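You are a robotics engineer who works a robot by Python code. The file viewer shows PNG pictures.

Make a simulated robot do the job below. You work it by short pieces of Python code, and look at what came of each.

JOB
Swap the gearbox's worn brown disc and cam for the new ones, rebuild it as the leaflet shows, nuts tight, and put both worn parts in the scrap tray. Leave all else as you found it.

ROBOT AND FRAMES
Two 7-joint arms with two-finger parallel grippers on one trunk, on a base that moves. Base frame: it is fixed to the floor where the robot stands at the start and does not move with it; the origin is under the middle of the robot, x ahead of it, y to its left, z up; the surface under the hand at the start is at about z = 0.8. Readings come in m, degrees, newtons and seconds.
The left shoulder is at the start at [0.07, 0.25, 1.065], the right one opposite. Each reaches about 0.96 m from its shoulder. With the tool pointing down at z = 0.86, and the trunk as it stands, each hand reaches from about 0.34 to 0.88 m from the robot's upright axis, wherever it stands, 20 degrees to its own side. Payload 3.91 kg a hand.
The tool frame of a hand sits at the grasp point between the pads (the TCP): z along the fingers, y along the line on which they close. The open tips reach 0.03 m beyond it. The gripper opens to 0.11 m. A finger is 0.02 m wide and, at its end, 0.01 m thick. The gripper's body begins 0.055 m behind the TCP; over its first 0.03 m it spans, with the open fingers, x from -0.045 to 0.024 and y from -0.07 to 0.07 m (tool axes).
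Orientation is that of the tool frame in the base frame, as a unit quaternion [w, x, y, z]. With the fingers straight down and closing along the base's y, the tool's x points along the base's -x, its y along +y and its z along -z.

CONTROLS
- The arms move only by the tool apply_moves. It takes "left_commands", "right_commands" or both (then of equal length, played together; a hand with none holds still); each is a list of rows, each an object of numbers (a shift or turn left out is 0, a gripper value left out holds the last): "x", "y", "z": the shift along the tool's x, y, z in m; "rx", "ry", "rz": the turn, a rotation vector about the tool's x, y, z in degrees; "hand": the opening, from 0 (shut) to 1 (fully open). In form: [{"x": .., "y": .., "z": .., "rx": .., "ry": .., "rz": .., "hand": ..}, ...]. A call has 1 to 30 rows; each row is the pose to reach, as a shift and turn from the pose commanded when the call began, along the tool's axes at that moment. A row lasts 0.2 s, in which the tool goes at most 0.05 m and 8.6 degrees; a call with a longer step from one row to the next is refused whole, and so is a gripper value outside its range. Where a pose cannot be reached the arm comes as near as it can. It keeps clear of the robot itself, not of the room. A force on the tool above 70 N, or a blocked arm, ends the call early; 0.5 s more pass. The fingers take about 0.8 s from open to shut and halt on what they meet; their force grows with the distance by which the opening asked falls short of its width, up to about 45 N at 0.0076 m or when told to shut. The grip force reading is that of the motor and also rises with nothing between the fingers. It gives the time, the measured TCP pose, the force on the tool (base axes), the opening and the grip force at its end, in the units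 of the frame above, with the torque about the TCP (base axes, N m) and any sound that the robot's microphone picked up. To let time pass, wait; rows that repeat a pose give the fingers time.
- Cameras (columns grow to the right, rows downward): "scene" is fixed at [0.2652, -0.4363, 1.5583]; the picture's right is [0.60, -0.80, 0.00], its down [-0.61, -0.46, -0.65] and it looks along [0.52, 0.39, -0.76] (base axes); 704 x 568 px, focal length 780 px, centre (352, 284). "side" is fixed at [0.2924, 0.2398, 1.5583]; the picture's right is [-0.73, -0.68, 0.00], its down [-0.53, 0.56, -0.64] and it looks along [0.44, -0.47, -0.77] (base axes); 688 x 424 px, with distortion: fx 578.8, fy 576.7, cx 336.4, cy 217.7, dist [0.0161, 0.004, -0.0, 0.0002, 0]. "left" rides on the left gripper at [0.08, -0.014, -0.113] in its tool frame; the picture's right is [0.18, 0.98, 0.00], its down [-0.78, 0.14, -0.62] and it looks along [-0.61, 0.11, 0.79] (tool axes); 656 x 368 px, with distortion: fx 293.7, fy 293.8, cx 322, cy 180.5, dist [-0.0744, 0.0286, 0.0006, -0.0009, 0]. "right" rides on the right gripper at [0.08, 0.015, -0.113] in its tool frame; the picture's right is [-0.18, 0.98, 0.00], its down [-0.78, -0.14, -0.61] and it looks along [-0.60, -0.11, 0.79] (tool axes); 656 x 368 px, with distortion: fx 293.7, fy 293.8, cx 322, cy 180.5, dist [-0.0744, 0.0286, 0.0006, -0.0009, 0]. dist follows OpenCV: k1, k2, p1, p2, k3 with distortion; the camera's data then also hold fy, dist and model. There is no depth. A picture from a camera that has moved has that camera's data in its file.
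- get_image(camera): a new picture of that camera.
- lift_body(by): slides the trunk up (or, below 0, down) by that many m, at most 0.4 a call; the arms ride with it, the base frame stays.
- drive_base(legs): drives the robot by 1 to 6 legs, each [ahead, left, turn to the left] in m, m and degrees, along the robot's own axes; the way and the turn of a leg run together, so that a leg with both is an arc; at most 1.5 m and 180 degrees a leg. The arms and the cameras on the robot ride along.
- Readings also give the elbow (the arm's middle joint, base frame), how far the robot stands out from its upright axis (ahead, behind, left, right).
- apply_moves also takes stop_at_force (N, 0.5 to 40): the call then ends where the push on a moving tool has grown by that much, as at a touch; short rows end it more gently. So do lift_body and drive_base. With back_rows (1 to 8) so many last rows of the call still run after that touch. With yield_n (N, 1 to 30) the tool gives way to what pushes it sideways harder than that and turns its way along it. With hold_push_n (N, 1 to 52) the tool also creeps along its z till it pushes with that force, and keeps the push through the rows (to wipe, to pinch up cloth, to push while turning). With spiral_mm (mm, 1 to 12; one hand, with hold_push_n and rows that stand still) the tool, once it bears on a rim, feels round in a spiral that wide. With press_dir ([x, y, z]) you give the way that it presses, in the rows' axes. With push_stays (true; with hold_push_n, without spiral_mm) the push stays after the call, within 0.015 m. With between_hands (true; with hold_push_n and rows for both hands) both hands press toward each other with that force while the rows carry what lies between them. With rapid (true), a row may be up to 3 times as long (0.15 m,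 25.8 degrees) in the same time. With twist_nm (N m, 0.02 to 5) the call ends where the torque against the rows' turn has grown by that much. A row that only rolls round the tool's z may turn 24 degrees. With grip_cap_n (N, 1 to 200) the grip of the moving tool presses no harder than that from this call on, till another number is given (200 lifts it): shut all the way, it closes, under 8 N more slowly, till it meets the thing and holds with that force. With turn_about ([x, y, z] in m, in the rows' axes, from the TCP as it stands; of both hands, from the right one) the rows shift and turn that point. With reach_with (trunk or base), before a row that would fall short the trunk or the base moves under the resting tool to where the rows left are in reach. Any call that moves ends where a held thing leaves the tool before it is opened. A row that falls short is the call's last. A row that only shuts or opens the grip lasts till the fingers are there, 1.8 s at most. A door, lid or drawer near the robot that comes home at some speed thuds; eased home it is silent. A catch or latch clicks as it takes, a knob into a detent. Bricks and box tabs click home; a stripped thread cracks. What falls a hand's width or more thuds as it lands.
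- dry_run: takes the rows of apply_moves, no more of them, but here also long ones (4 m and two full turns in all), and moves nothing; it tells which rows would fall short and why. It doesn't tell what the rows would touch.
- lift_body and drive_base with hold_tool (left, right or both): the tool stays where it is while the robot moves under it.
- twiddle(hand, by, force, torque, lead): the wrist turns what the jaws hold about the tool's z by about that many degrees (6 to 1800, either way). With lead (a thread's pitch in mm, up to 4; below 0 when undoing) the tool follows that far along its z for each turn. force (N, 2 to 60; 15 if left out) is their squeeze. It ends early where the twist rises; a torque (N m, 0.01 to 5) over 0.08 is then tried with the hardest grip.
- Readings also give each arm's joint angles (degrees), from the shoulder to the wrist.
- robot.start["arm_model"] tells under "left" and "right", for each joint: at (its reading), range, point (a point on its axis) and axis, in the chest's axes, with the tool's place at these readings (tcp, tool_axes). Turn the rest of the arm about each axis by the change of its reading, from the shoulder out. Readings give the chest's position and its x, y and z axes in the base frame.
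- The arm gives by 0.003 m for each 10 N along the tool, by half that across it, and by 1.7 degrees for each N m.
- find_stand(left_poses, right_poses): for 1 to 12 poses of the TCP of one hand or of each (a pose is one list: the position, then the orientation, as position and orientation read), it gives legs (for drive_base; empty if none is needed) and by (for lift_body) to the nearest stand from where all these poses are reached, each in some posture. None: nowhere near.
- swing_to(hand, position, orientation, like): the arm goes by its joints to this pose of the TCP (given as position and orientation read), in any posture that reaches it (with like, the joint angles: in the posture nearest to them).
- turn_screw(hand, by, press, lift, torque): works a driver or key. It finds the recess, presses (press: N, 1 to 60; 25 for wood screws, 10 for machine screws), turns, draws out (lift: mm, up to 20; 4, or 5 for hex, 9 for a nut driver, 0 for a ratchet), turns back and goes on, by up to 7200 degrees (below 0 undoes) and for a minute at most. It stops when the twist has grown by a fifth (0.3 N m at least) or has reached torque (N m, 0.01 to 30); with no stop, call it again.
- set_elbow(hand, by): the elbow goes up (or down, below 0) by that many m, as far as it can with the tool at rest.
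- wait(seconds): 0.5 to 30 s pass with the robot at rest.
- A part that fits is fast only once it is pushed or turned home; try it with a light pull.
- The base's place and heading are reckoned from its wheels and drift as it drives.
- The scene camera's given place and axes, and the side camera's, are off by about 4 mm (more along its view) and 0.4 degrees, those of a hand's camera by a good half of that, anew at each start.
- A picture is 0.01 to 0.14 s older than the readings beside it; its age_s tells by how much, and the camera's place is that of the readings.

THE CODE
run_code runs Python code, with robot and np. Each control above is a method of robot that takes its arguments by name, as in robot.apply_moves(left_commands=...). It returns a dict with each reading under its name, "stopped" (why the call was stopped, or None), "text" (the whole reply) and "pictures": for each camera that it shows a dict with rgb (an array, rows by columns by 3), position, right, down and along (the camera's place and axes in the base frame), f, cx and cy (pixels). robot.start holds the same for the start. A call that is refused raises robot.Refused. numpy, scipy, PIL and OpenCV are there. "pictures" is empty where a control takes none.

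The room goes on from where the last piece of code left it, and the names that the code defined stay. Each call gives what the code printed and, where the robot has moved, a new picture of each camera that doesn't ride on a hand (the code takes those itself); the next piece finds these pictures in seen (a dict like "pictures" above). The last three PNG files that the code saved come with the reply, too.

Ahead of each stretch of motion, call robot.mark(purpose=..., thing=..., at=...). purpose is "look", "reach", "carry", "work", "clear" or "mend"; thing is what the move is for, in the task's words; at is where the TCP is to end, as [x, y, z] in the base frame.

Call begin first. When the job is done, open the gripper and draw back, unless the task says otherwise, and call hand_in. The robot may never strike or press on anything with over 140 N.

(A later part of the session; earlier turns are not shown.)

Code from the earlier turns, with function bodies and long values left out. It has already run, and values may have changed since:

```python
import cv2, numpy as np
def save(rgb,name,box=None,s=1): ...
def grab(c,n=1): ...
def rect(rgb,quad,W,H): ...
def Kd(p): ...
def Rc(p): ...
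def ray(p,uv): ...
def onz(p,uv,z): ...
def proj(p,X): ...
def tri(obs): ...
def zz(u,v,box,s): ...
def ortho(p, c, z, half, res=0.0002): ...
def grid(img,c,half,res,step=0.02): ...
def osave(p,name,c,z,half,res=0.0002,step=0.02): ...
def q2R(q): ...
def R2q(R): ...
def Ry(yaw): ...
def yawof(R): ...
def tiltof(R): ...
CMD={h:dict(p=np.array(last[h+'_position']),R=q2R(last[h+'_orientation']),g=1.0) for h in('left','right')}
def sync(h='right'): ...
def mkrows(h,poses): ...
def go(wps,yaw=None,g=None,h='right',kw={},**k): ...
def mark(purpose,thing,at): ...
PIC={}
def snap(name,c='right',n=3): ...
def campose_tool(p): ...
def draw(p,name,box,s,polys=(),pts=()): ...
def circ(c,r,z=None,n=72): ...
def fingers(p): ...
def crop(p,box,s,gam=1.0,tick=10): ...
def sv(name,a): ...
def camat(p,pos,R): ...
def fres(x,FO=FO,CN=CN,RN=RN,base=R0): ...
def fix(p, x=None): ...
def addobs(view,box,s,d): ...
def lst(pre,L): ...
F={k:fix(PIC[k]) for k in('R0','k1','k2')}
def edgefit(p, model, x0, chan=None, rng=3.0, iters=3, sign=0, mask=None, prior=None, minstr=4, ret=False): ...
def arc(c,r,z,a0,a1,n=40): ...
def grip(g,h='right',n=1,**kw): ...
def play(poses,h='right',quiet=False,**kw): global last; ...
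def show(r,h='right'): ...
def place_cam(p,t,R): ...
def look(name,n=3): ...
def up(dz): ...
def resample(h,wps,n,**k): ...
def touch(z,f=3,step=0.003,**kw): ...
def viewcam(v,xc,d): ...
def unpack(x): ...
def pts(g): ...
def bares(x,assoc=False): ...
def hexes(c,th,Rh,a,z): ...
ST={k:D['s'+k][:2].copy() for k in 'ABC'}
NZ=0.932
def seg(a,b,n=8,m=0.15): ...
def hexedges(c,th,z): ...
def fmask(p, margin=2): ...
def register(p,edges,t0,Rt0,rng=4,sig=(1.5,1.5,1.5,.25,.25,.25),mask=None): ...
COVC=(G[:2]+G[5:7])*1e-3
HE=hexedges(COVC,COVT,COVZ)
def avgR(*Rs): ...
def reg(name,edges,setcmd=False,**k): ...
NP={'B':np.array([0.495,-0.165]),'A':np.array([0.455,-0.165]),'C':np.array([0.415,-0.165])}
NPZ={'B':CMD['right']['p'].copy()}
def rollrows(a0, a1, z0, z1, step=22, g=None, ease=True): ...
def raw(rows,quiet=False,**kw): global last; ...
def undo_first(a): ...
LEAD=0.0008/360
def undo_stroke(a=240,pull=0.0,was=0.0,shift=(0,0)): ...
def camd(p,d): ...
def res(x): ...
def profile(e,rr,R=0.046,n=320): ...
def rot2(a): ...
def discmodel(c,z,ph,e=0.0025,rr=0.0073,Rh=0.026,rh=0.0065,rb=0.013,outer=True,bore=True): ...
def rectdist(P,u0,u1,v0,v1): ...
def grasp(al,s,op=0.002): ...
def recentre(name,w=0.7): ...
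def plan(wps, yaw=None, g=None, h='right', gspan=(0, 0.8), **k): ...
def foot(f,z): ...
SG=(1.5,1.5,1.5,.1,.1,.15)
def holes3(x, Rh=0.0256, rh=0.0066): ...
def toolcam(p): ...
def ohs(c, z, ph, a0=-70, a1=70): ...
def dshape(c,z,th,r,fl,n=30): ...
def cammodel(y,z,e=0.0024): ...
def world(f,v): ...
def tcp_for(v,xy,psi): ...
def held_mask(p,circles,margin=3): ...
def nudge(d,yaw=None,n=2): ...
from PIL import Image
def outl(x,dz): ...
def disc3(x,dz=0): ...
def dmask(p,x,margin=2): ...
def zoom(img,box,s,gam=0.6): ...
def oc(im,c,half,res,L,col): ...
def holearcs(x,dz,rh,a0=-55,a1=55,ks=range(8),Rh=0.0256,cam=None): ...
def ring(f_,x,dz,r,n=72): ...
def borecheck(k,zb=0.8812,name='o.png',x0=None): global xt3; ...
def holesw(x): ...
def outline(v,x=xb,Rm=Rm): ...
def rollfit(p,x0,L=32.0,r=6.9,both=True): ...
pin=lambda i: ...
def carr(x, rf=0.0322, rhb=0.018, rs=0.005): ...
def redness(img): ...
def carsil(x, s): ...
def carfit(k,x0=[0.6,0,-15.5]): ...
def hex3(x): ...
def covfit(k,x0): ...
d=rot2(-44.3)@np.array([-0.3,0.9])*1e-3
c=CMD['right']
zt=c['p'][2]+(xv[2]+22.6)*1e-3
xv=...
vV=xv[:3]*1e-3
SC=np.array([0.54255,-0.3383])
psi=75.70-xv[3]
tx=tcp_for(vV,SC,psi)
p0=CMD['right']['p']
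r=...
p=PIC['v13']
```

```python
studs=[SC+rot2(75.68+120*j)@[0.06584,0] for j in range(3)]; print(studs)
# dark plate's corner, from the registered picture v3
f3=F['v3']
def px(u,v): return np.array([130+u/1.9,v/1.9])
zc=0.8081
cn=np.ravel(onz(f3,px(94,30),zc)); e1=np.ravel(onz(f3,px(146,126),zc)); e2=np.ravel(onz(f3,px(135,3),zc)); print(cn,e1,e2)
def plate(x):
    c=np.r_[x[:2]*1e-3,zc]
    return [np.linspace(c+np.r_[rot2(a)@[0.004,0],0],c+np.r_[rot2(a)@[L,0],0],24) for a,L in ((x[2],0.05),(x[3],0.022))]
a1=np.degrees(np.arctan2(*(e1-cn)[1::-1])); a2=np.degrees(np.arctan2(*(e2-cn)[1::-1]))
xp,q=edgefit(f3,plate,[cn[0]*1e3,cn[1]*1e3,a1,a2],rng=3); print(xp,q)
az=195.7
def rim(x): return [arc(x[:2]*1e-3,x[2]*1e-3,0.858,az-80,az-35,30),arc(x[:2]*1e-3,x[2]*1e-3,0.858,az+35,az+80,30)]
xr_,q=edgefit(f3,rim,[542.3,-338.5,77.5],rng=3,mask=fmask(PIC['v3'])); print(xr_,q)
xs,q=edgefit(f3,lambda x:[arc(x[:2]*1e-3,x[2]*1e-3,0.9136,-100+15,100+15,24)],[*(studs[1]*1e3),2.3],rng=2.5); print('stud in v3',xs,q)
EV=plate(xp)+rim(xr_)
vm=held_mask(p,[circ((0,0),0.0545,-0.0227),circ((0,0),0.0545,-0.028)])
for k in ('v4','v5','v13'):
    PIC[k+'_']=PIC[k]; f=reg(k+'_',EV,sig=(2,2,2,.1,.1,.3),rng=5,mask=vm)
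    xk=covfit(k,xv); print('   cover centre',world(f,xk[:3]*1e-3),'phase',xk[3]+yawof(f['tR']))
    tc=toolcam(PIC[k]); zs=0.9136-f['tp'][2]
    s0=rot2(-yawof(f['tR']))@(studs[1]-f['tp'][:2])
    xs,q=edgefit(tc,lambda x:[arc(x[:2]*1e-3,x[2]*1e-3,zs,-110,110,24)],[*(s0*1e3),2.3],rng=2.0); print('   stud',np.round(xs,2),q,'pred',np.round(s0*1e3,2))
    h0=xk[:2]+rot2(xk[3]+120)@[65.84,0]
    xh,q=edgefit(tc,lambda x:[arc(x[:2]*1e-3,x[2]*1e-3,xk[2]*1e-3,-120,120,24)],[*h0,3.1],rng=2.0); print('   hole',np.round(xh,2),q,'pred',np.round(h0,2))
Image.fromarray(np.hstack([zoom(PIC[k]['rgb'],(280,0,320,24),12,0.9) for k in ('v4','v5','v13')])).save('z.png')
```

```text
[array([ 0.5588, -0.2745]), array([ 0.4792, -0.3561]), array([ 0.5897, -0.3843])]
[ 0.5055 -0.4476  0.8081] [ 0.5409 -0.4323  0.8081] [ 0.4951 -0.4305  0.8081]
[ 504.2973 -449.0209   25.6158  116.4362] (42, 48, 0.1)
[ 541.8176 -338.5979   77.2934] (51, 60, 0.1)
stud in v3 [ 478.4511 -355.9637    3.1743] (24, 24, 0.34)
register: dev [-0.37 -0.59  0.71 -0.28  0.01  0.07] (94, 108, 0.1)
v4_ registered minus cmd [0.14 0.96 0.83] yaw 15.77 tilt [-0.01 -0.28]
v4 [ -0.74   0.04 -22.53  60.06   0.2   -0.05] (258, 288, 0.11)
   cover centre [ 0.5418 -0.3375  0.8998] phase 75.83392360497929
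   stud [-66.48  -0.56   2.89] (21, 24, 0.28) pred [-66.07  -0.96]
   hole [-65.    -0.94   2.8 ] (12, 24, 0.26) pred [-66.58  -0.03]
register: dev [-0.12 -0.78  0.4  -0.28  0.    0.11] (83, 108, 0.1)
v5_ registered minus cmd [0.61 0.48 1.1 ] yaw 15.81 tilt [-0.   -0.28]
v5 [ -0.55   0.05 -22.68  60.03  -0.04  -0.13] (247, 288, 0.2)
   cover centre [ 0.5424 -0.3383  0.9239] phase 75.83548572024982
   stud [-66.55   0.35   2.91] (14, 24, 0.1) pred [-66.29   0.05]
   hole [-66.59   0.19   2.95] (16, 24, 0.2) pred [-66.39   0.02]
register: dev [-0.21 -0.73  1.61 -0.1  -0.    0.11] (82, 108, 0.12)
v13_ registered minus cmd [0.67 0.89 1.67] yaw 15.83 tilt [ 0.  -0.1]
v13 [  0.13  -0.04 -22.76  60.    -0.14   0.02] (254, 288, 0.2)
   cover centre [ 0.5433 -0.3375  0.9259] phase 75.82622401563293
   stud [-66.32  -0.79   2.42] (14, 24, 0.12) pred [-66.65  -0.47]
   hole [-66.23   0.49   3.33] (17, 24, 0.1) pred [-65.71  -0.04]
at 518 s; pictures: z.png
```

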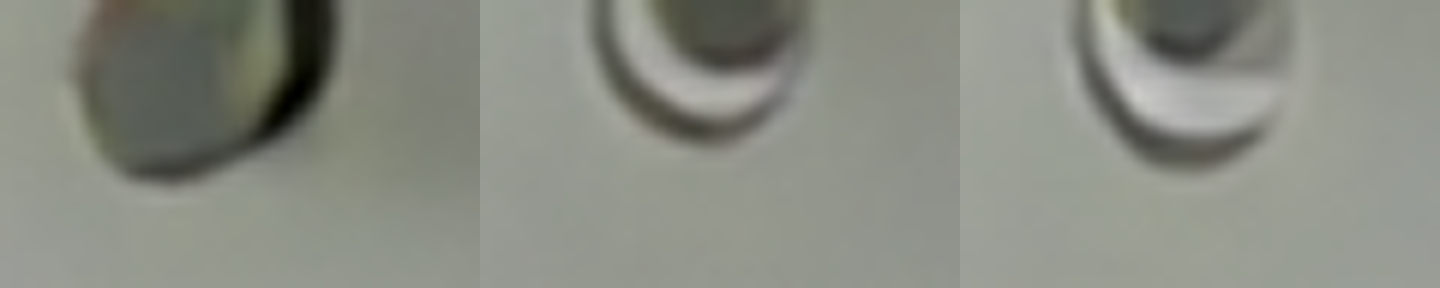

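```python
r=nudge([-0.0009,-0.0009,-0.0045],yaw=psi-0.1,n=3)
def covcheck(k):
    f=look(k,6); f=reg(k,EV,sig=(2,2,2,.1,.1,.3),rng=5,mask=vm)
    xk=covfit(k,xv); cc=world(f,xk[:3]*1e-3); print('   cover centre',cc,'phase',xk[3]+yawof(f['tR']))
    tc=toolcam(PIC[k]); zs=0.9136-f['tp'][2]
    s0=rot2(-yawof(f['tR']))@(studs[1]-f['tp'][:2]); h0=xk[:2]+rot2(xk[3]+120)@[65.84,0]
    print('   stud pred minus hole',np.round(s0*1e3-h0,2))
    draw(tc,'z.png',(280,0,320,24),20,[circ(s0,0.0025,zs),circ(h0*1e-3,0.0031,xk[2]*1e-3)])
    return cc
cc=covcheck('v14')
```

```text
t 518.5 stop None | p [0.5431, -0.3365, 0.9414] d [ 1.5  2.7 -1.1] yaw 15.87 tilt [ 0.36 -0.07] F [0.4, 1.1, -2.0] T [-0.01, -0.05, 0.04] open 0.1068 gf 31.4 j [81.9, 61.4, -74.3, 109.4, -91.2, 99.0, -148.5]
   >> right joints allow a turn about the tool's z of: [320.0, -20.0]
v14 cam-derived minus cmd [ 1.1  1.1 -1.3] yaw 15.81 [0.3  0.04]
register: dev [ 0.1  -0.04  0.65 -0.22 -0.01  0.22] (88, 108, 0.1)
v14 registered minus cmd [0.7  0.94 0.13] yaw 15.84 tilt [ 0.01 -0.22]
v14 [  0.28   0.01 -22.93  60.05  -0.3   -0.23] (262, 288, 0.2)
   cover centre [ 0.5426 -0.3383  0.9197] phase 75.88965278503646
   stud pred minus hole [-0.02  0.17]
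at 519 s; pictures: scene, side, z.png
```

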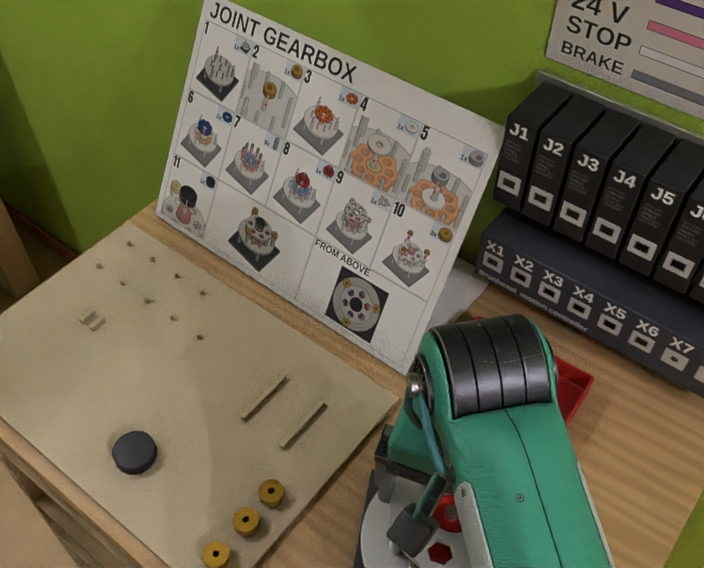

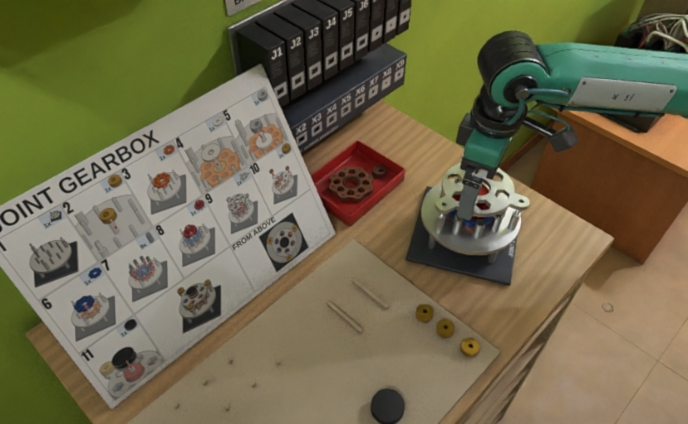

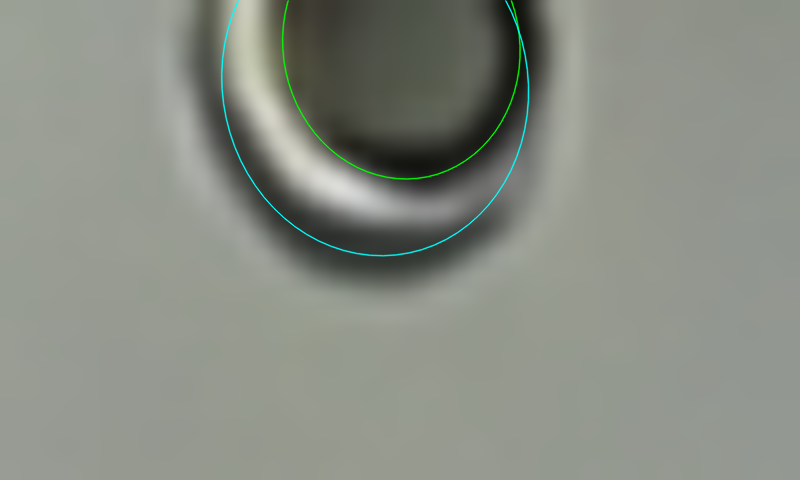

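```python
c=CMD['right']; P0=c['p'].copy()
zs=np.linspace(P0[2],P0[2]-0.022,9)[1:]
r=play([(np.r_[P0[:2]+np.array([-0.0003,0.0])*(P0[2]-z)/0.022,z],c['R'],None) for z in zs],stop_at_force=5)
print(CMD['right']['p'])
cc=covcheck('v15')
Image.fromarray(np.vstack([zoom(PIC[k]['rgb'],(130,0,530,220),3,0.9) for k in ('v4','v15')])).save('z2.png')
```

```text
t 520.5 stop None | p [0.5427, -0.3365, 0.9221] d [1.4 2.7 1.6] yaw 15.87 tilt [0.44 0.18] F [2.4, -0.1, 0.6] T [0.03, 0.01, -0.03] open 0.1068 gf 31.0 j [79.9, 61.8, -75.0, 109.9, -92.8, 96.8, -148.5]
   >> right joints allow a turn about the tool's z of: [320.0, -20.0]
[ 0.5413 -0.3392  0.9205]
v15 cam-derived minus cmd [0.1 2.  0.2] yaw 15.91 [0.28 0.13]
register: dev [-0.23 -0.41  0.86 -0.11  0.    0.21] (94, 108, 0.1)
v15 registered minus cmd [0.02 0.88 1.73] yaw 15.83 tilt [-0.   -0.11]
v15 [  0.08   0.03 -22.72  60.06  -0.09   0.22] (258, 288, 0.2)
   cover centre [ 0.5414 -0.3384  0.8995] phase 75.88993528231444
   stud pred minus hole [ 1.14 -0.06]
at 521 s; pictures: scene, side, z.png, z2.png
```

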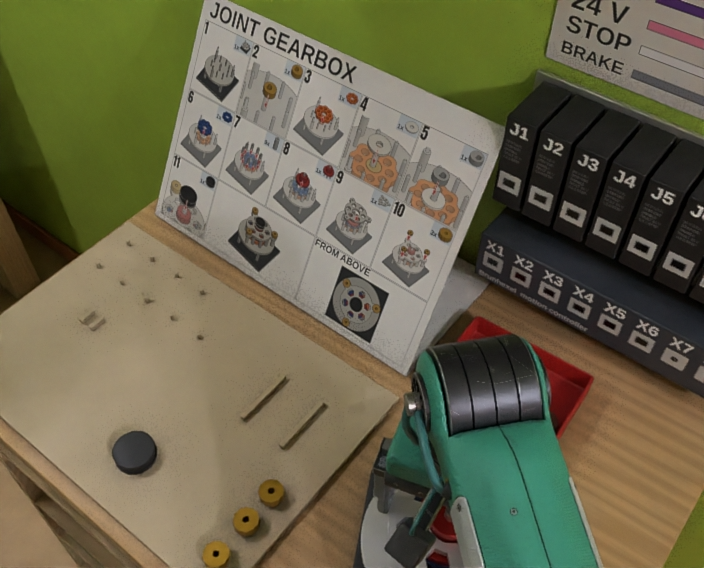

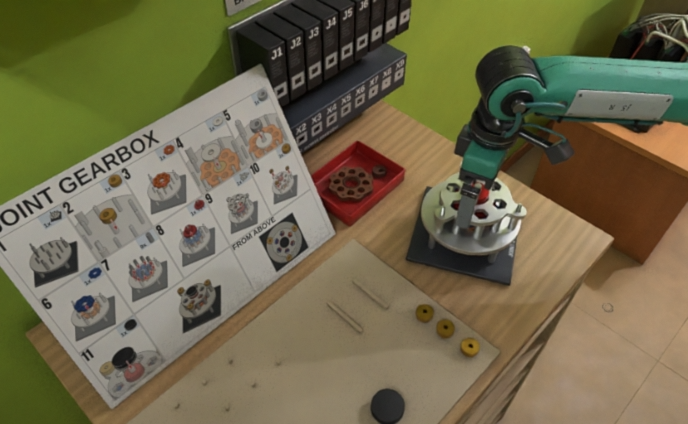

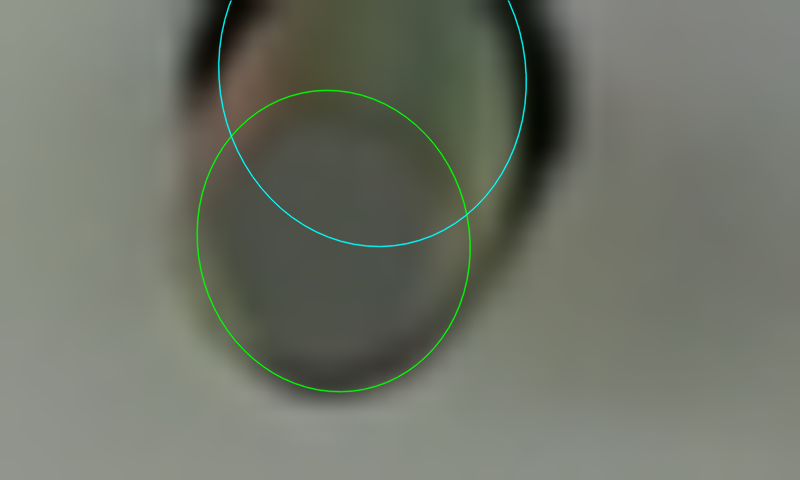

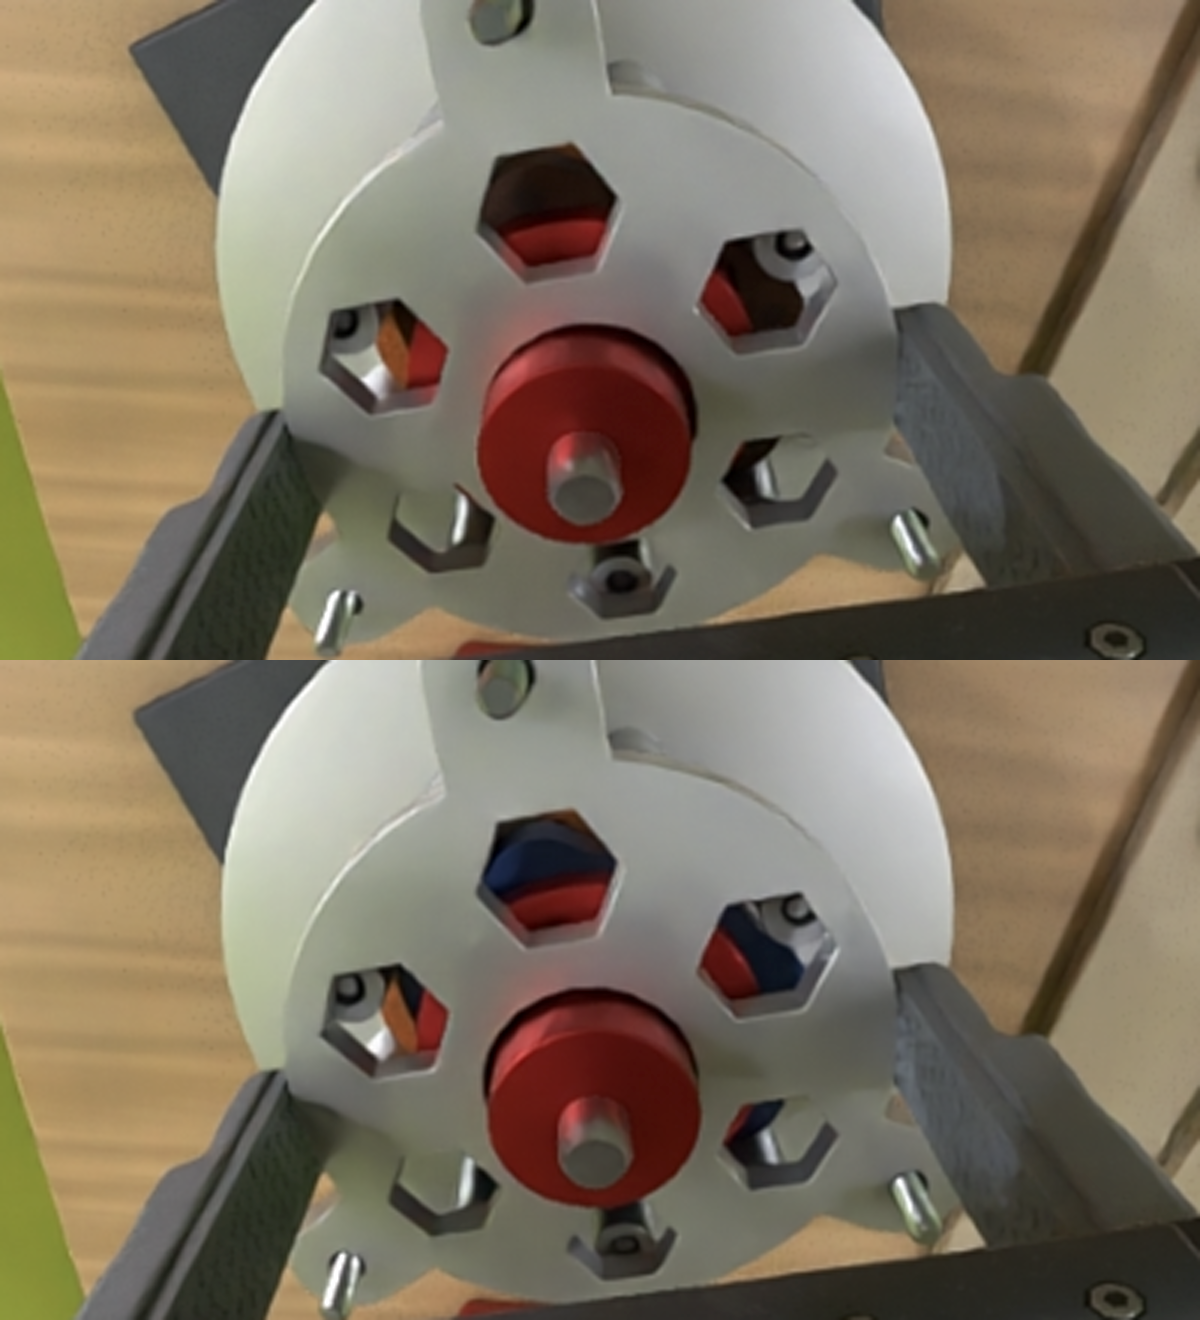

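```python
c=CMD['right']; p0=c['p']+[0.0006,0.0,0.0]
mark('clear','cover',p0+[0,0,0.04])
r=play([(p0,c['R'],1.0)],quiet=True); print(r['right_opening'])
r=go([p0+[0,0,0.036]],step=0.02)
f=look('v16',4); f=reg('v16',HE,sig=SG)
xv3=covfit('v16',[0,0,-58,60,0,0]); print(world(f,xv3[:3]*1e-3))
mark('reach','thumb nut',[0.495,-0.165,0.839])
r=go([[0.53,-0.29,0.968],[0.50,-0.19,0.93],[0.495,-0.167,0.885],[0.495,-0.1665,0.858]],yaw=0,g=0.33,gspan=(0.0,1))
f=look('t1',4)
for k in ('n1','n2','n3','n4','n5','n6','a1','a2','a3','a4','a5','a6','c1','c2','c3'): print(k,F[k]['tp'],round(yawof(F[k]['tR']),2),F[k]['open'])
print(NP,NPZ,ST,NZ,LEAD)
A=np.hstack([zoom(PIC[k]['rgb'],(280,80,380,180),3.7,0.8) for k in ('t1','n1','n2','n3')])
B=np.hstack([zoom(PIC[k]['rgb'],(280,80,380,180),3.7,0.8) for k in ('n4','n5','n6','a4')])
C=np.hstack([zoom(PIC[k]['rgb'],(280,80,380,180),3.7,0.8) for k in ('a5','a6','c2','c3')])
Image.fromarray(np.vstack([A,B,C])).save('z.png')
```

```text
0.11
t 522.1 stop None | p [0.5415, -0.337, 0.9566] d [-0.4  2.2  0.1] yaw 15.87 tilt [0.32 0.16] F [0.6, -0.7, -0.4] T [-0.01, -0.03, 0.02] open 0.11 gf 0.0 j [82.6, 61.4, -73.0, 109.5, -90.2, 100.6, -148.3]
   >> right joints allow a turn about the tool's z of: [320.0, -20.0]
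v16 cam-derived minus cmd [-0.9  0.9 -1.3] yaw 15.87 [0.26 0.09]
register: dev [ 0.49 -0.13  1.11  0.02 -0.02  0.  ] (273, 288, 0.1)
v16 registered minus cmd [-0.21  0.62  0.96] yaw 15.62 tilt [0.02 0.02]
v16 [  0.71   0.16 -57.55  60.09  -0.09   0.14] (273, 288, 0.11)
[ 0.5423 -0.3383  0.8999]
t 524.4 stop None | p [0.4953, -0.1631, 0.8588] d [0.3 3.4 0.8] yaw 0.34 tilt [ 0.11 -0.11] F [-0.6, -0.5, 0.1] T [-0.02, 0.02, 0.01] open 0.036 gf 0.0 j [74.4, 43.2, -79.1, 117.6, -100.2, 95.2, -107.5]
   >> right joints allow a turn about the tool's z of: [280.0, -60.0]
t1 cam-derived minus cmd [1.8 2.5 0.8] yaw 0.23 [ 0.11 -0.09]
n1 [ 0.5582 -0.2743  0.958 ] -80.0 0.0436
n2 [ 0.5587 -0.274   0.9372] -80.31 0.0384
n3 [ 0.5576 -0.2751  0.9413] 21.33 0.0373
n4 [ 0.5571 -0.2736  0.943 ] 21.74 0.0368
n5 [ 0.5601 -0.2751  0.9537] 21.75 0.0235
n6 [ 0.495  -0.165   0.8388] -0.0 0.0235
a1 [ 0.5901 -0.3845  0.9556] -100.08 0.0344
a2 [ 0.5899 -0.3843  0.936 ] 15.09 0.0235
a3 [ 0.5899 -0.3843  0.9366] 14.99 0.0235
a4 [ 0.588  -0.3847  0.9372] 15.19 0.0248
a5 [ 0.5873 -0.3849  0.9389] 15.28 0.0234
a6 [ 0.455 -0.165  0.839] -0.0 0.0234
c1 [ 0.4805 -0.3563  0.9542] -99.84 0.0339
c2 [ 0.4783 -0.3557  0.9388] 15.01 0.0244
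c3 [ 0.415  -0.165   0.8404] -0.0 0.0244
{'B': array([ 0.495, -0.165]), 'A': array([ 0.455, -0.165]), 'C': array([ 0.415, -0.165])} {'B': array([ 0.495 , -0.165 ,  0.8388]), 'A': array([ 0.455, -0.165,  0.839]), 'C': array([ 0.415 , -0.165 ,  0.8404])} {'A': array([ 0.5897, -0.3843]), 'B': array([ 0.559 , -0.2741]), 'C': array([ 0.4792, -0.3561])} 0.932 2.2222222222222225e-06
at 524 s; pictures: scene, side, z.png
```

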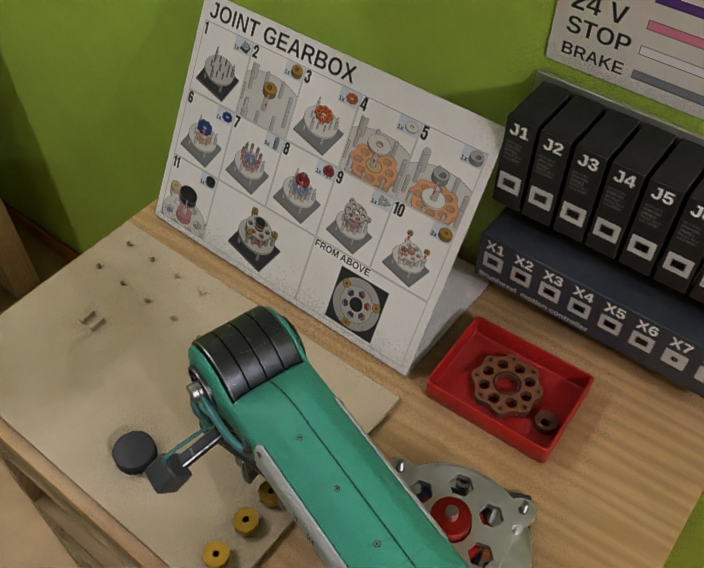

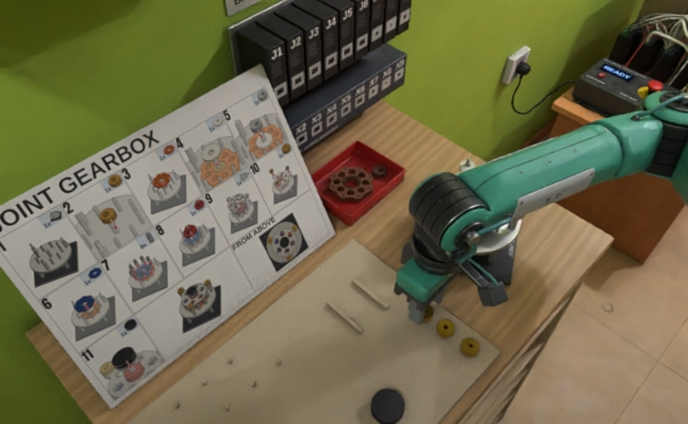

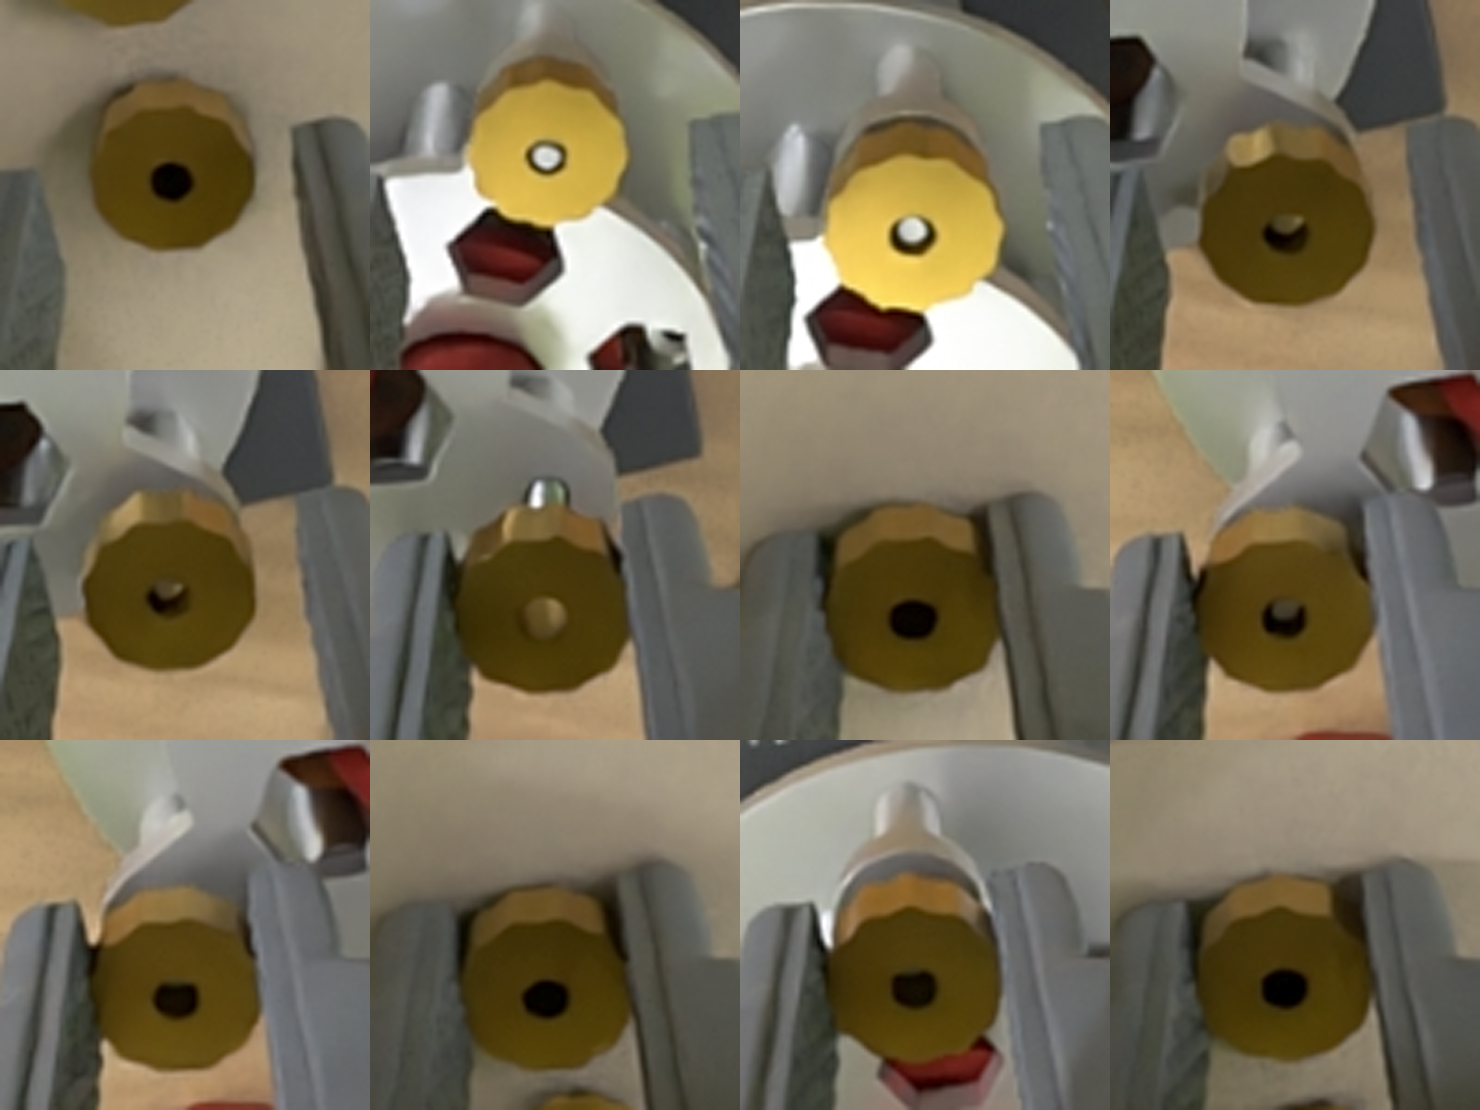

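```python
def nutm(x,R=12.75,d=0.55,rh=3.15,H=13.5):
    t=np.linspace(0,2*np.pi,145); r=(R-d*np.abs(np.sin(6*(t-np.radians(x[3])))))*1e-3
    top=np.c_[r*np.cos(t),r*np.sin(t),0*t]; m=(t>np.radians(125))&(t<np.radians(215))
    return [top+x[:3]*1e-3,circ(x[:2]*1e-3,rh*1e-3,x[2]*1e-3,20),top[m]+x[:3]*1e-3-[0,0,H*1e-3]]
def nutfit(k,x0,free=False,zsig=1.5,R=12.75):
    p=PIC[k]; tc=toolcam(p); best=None
    for ph in (0,10,20):
        if free: x,q=edgefit(tc,lambda x:nutm(x[:4],x[4],x[5],x[6],x[7]),[*x0,ph,12.75,0.55,3.15,13.5],rng=3,mask=fmask(p),prior=lambda x:np.array([30*(x[2]-x0[2])]))
        else: x,q=edgefit(tc,lambda x:nutm(x,*NUT),[*x0,ph],rng=3.5,iters=4,mask=fmask(p),prior=lambda x:np.array([0.5*(x[2]-x0[2])/zsig]))
        if best is None or q[2]<best[1][2]: best=(x,q)
    print(k,np.round(best[0],2),best[1]); return best[0]
NUT=(12.75,0.55,3.15,13.5)
for k in ('n1','a1','c1'):
    f=F[k]; s=ST[{'n':'B','a':'A','c':'C'}[k[0]]]; s0=rot2(-yawof(f['tR']))@(s-f['tp'][:2])*1e3
    x=nutfit(k,[*s0,(0.9136-f['tp'][2])*1e3],free=True); print('  pred',s0)
x=nutfit('t1',[0,0,-39.5]); x=nutfit('n6',[0,0,-19.5])
draw(toolcam(PIC['n6']),'z.png',(280,80,380,180),7,nutm(x,*NUT))
```

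```text
n1 [ -0.37   0.89 -44.4   18.82  12.89   0.53   1.99  10.31] (201, 202, 0.12)
  pred [-0.1002  0.8613]
a1 [  0.16  -0.73 -42.03   8.75  13.09   0.61   2.01   9.81] (196, 202, 0.2)
  pred [-0.1062 -0.4957]
c1 [  0.68  -1.75 -40.61  10.65  13.12   0.7    2.    18.19] (189, 202, 0.18)
  pred [ 0.028  -1.3322]
t1 [ -0.39   0.02 -36.28   8.96] (193, 202, 0.2)
n6 [ -0.83   0.09 -15.86   9.22] (130, 202, 0.21)
at 524 s; pictures: z.png
```

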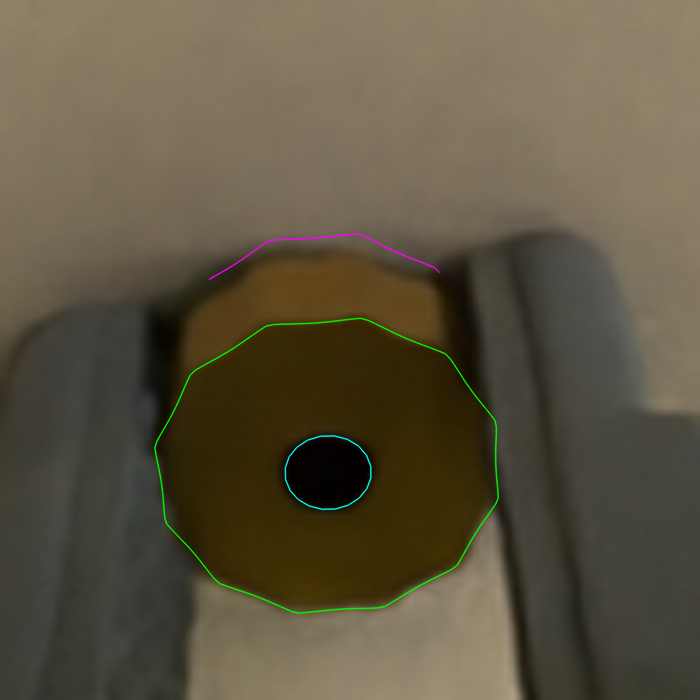

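```python
NUT=(13.0,0.6,3.25,10.3)
x=nutfit('n6',[0,0,-19.5]); x=nutfit('a6',[0,0,-19.5]); x=nutfit('c3',[0,0,-20]); x=nutfit('t1',[0,0,-39.5])
def nutgrab(x,name,ztool=-19.5):
    c=CMD['right']; yw=yawof(c['R'])
    dy=(x[3]-15+15)%30-15          # turn so that two flats face the pads
    tgt=np.r_[c['p'][:2]+rot2(yw)@x[:2]*1e-3,c['p'][2]+(x[2]-ztool)*1e-3]; print('target',tgt,'yaw',yw+dy)
    ps=plan([tgt],yaw=yw+dy,step=0.009); r=play(ps+[(ps[-1][0],ps[-1][1],0.0)],grip_cap_n=20)
    snap(name,n=4); return nutfit(name,[0,0,ztool])
assert abs(x[0])<4 and abs(x[1])<4
xn=nutgrab(x,'t2')
draw(toolcam(PIC['t2']),'z.png',(280,80,380,180),7,nutm(xn,*NUT))
```

```text
n6 [ -0.05   0.01 -17.24  10.  ] (132, 202, 0.2)
a6 [-10.53   1.91  -0.76  40.  ] (88, 202, 0.44)
c3 [  0.64   0.07 -18.59  -6.84] (139, 202, 0.3)
t1 [  0.64  -0.12 -38.32  10.31] (192, 202, 0.19)
target [ 0.4956 -0.1666  0.8392] yaw -4.686115219664461
t 526.2 stop None | p [0.4975, -0.1635, 0.8388] d [ 1.9  3.1 -0.4] yaw -4.47 tilt [ 0.23 -0.01] F [-0.4, -1.0, -0.4] T [-0.02, -0.01, 0.02] open 0.0237 gf 13.8 j [72.5, 43.2, -79.9, 117.1, -102.5, 93.9, -103.1]
   >> right joints allow a turn about the tool's z of: [280.0, -70.0]
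t2 [ -0.25  -0.   -18.59  10.5 ] (136, 202, 0.2)
at 526 s; pictures: scene, side, z.png
```

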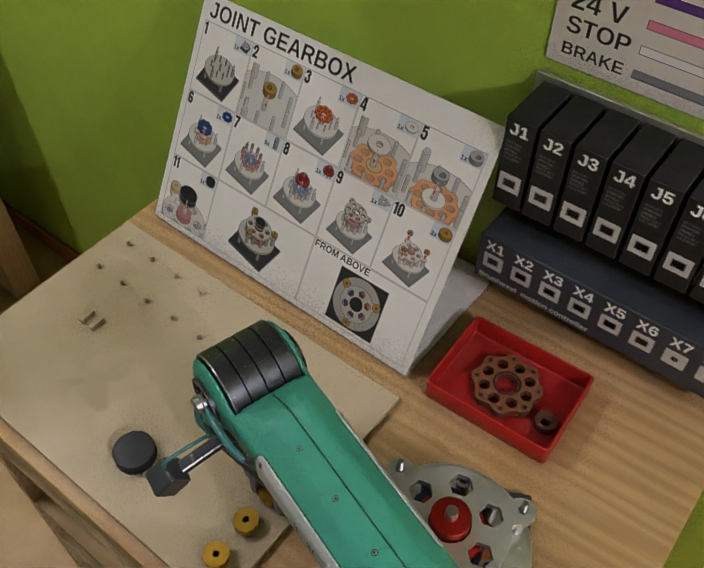

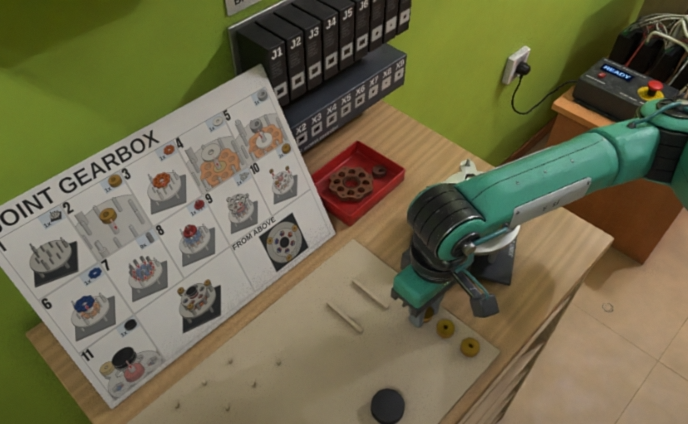

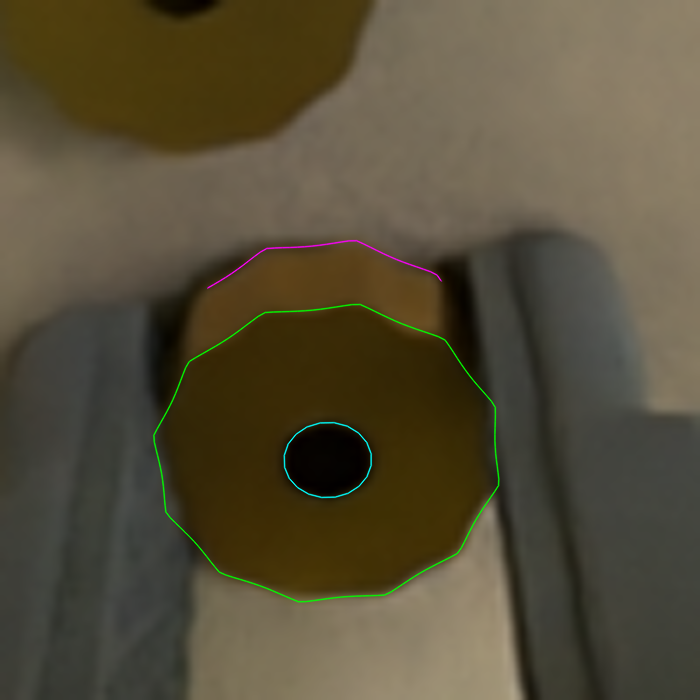

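```python
f=F['v16']; S2_={}
for nm,s in ST.items():
    x,q=edgefit(f,lambda x:[circ(x[:2]*1e-3,x[2]*1e-3,0.9136,24)],[*(s*1e3),2.1],rng=2.0); print(nm,np.round(x-[*(s*1e3),0],2),q); S2_[nm]=x[:2]*1e-3
ims=[]
for nm,s in ST.items():
    u=proj(f,np.r_[s,0.9136])[0].astype(int); b=(max(0,u[0]-15),max(0,u[1]-20),u[0]+15,max(0,u[1]-20)+34)
    draw(f,'t.png',b,14,[circ(s,0.0025,0.9136),circ(s,0.0025,0.8999),circ(COVC+rot2(np.degrees(np.arctan2(*(s-COVC)[::-1])))@[0.06584,0],0.0035,0.8999)]); ims.append(np.array(Image.open('t.png')))
Image.fromarray(np.hstack(ims)).save('z2.png')
def nutcarry(nm,name,via):
    t=ST[nm]; mark('carry','thumb nut',[*t,0.936]); p0=CMD['right']['p']
    go([p0+[0,0,0.03]]+via+[[t[0]-0.0005,t[1]+0.001,0.966],[t[0]-0.0003,t[1]-0.0007,0.950]],yaw=15)
    look(name,4); return nutcheck(nm,name)
nmask=lambda p: held_mask(p,[circ((0,0),0.0135,-0.0186),circ((0,0),0.0135,-0.032)])
def nutcheck(nm,name):
    p=PIC[name]; x=nutfit(name,xn[:3],zsig=0.3); f=reg(name,HE,sig=SG,mask=nmask(p))
    b=world(f,np.r_[x[:2],x[2]-13.5]*1e-3); e=(b[:2]-ST[nm])*1e3; print('nut bottom z %.4f'%b[2],'minus stud',np.round(e,2))
    draw(f,'z.png',(200,30,460,210),4.5,HE+[circ(ST[nm],0.0025,0.8999)]); return e,b[2]
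e,zb=nutcarry('B','t3',[[0.515,-0.20,0.935]])
```

```text
A [0.37 0.36 2.41] (24, 25, 0.11)
B [ 0.18 -0.71  2.86] (25, 25, 0.25)
C [1.21 0.02 2.45] (13, 25, 0.13)
t 528.4 stop None | p [0.5596, -0.2723, 0.9496] d [ 0.9  2.5 -0.4] yaw 15.06 tilt [0. 0.] F [-0.2, 0.8, -0.5] T [0.01, 0.06, -0.04] open 0.0237 gf 17.3 j [82.0, 52.3, -73.2, 107.5, -91.7, 101.4, -140.8]
   >> right joints allow a turn about the tool's z of: [310.0, -30.0]
t3 cam-derived minus cmd [1.7 1.  0. ] yaw 15.07 [-0.05 -0.01]
t3 [  0.25   0.01 -19.32  10.11] (133, 202, 0.2)
register: dev [-0.16  0.01  1.33  0.01  0.05  0.07] (268, 288, 0.2)
t3 registered minus cmd [0.46 0.87 1.47] yaw 15.07 tilt [-0.05  0.01]
nut bottom z 0.9186 minus stud [0.37 0.25]
at 528 s; pictures: scene, side, t.png, z2.png, z.png
```

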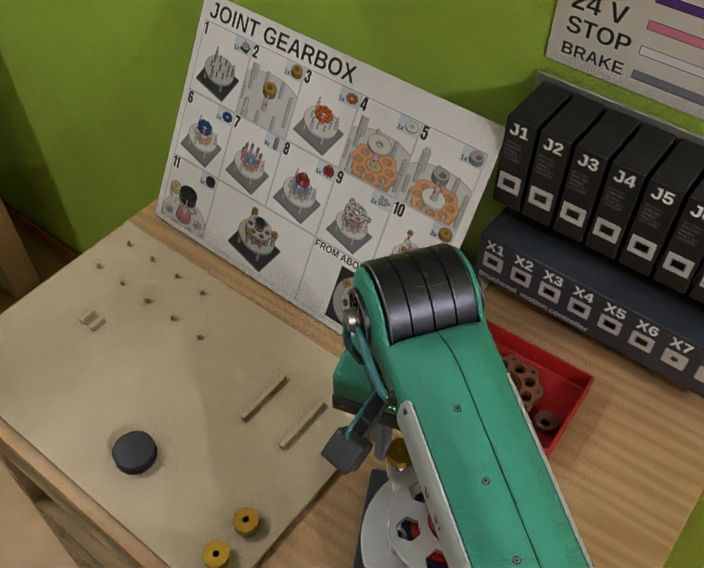

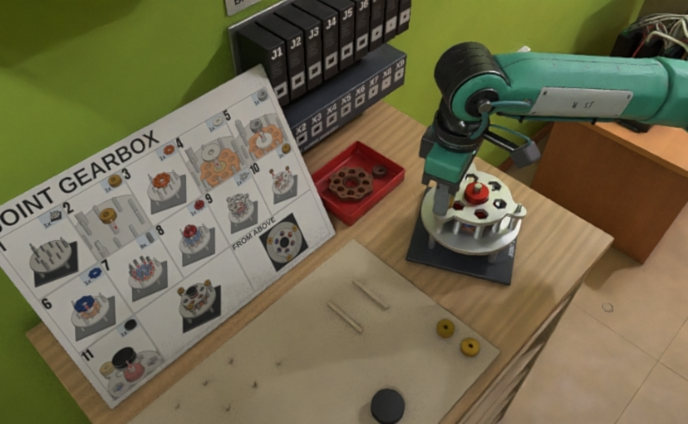

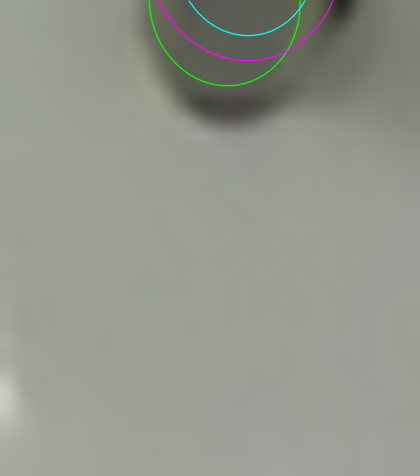

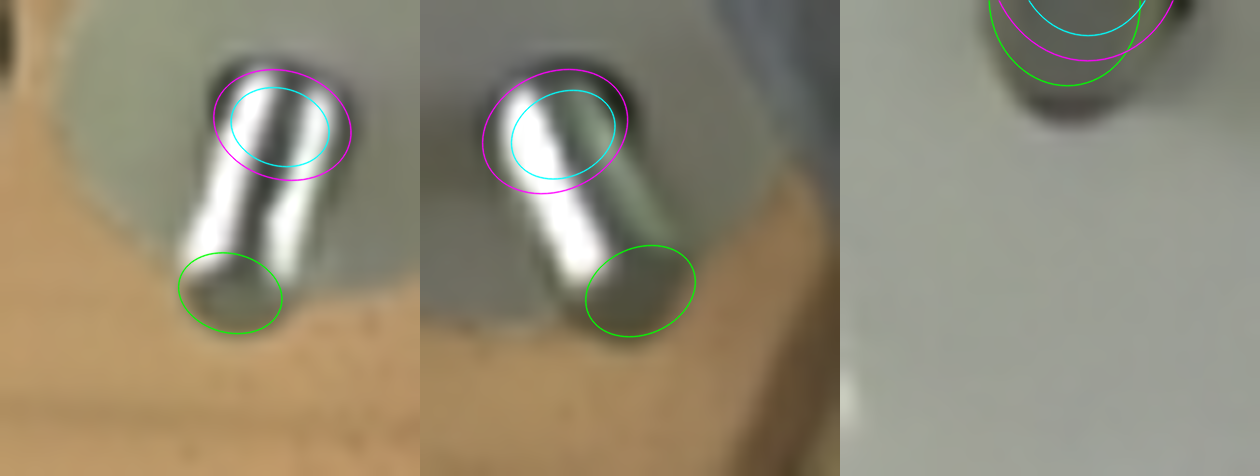

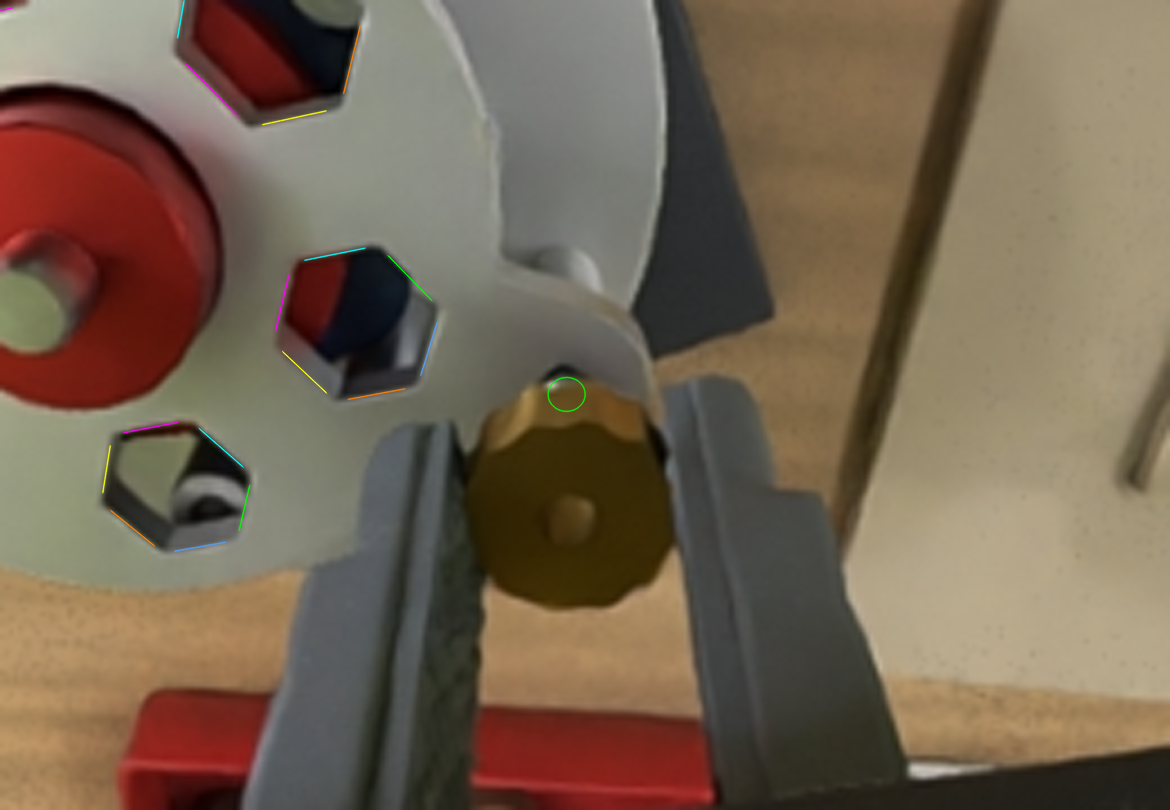

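```python
STN={'A':ST['A']+[0.0005,0.0002],'B':ST['B']+[0.0004,-0.0004],'C':ST['C']+[0.0007,0.0]}
def nutdown(nm,e,zb,name):
    c=CMD['right']; P0=c['p'].copy(); d=-(e*1e-3+ST[nm]-STN[nm]); print('shift',d*1e3)
    zs=np.linspace(P0[2],P0[2]-(zb-0.9005),9)[1:]
    r=play([(np.r_[P0[:2]+d,z],c['R'],None) for z in zs],stop_at_force=3); print(CMD['right']['p'])
    look(name,4); return nutcheck(nm,name)
e,zb=nutdown('B',e,zb,'t4')
```

```text
shift [ 0.0273 -0.6497]
t 530.6 stop stopped in row 8 (right hand): the force on the tool changed by as much as was asked; the commanded pose now lies on the row's line, as far along as the tool got | p [0.5602, -0.2718, 0.9339] d [ 1.5  3.6 -0.8] yaw 14.95 tilt [0. 0.] F [-0.5, 0.7, -0.1] T [0.0, -0.04, -0.02] open 0.0234 gf 17.1 j [80.7, 52.5, -73.7, 107.6, -92.9, 100.1, -141.0]
   >> right joints allow a turn about the tool's z of: [310.0, -30.0] / stopped in row 8 (right hand): the force on the tool changed by as much as was asked; the commanded pose now lies on the row's line, as far along as the tool got
[ 0.5587 -0.2754  0.9347]
t4 cam-derived minus cmd [-0.1  2.3  0.1] yaw 14.93 [-0.11  0.04]
t4 [ -0.04   0.01 -18.85  10.  ] (136, 202, 0.2)
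register: dev [ 0.66 -0.56  2.05  0.05 -0.01 -0.04] (261, 288, 0.2)
t4 registered minus cmd [0.86 1.1  2.09] yaw 14.96 tilt [0.01 0.05]
nut bottom z 0.9045 minus stud [ 0.55 -0.22]
at 531 s; pictures: scene, side, z.png
```

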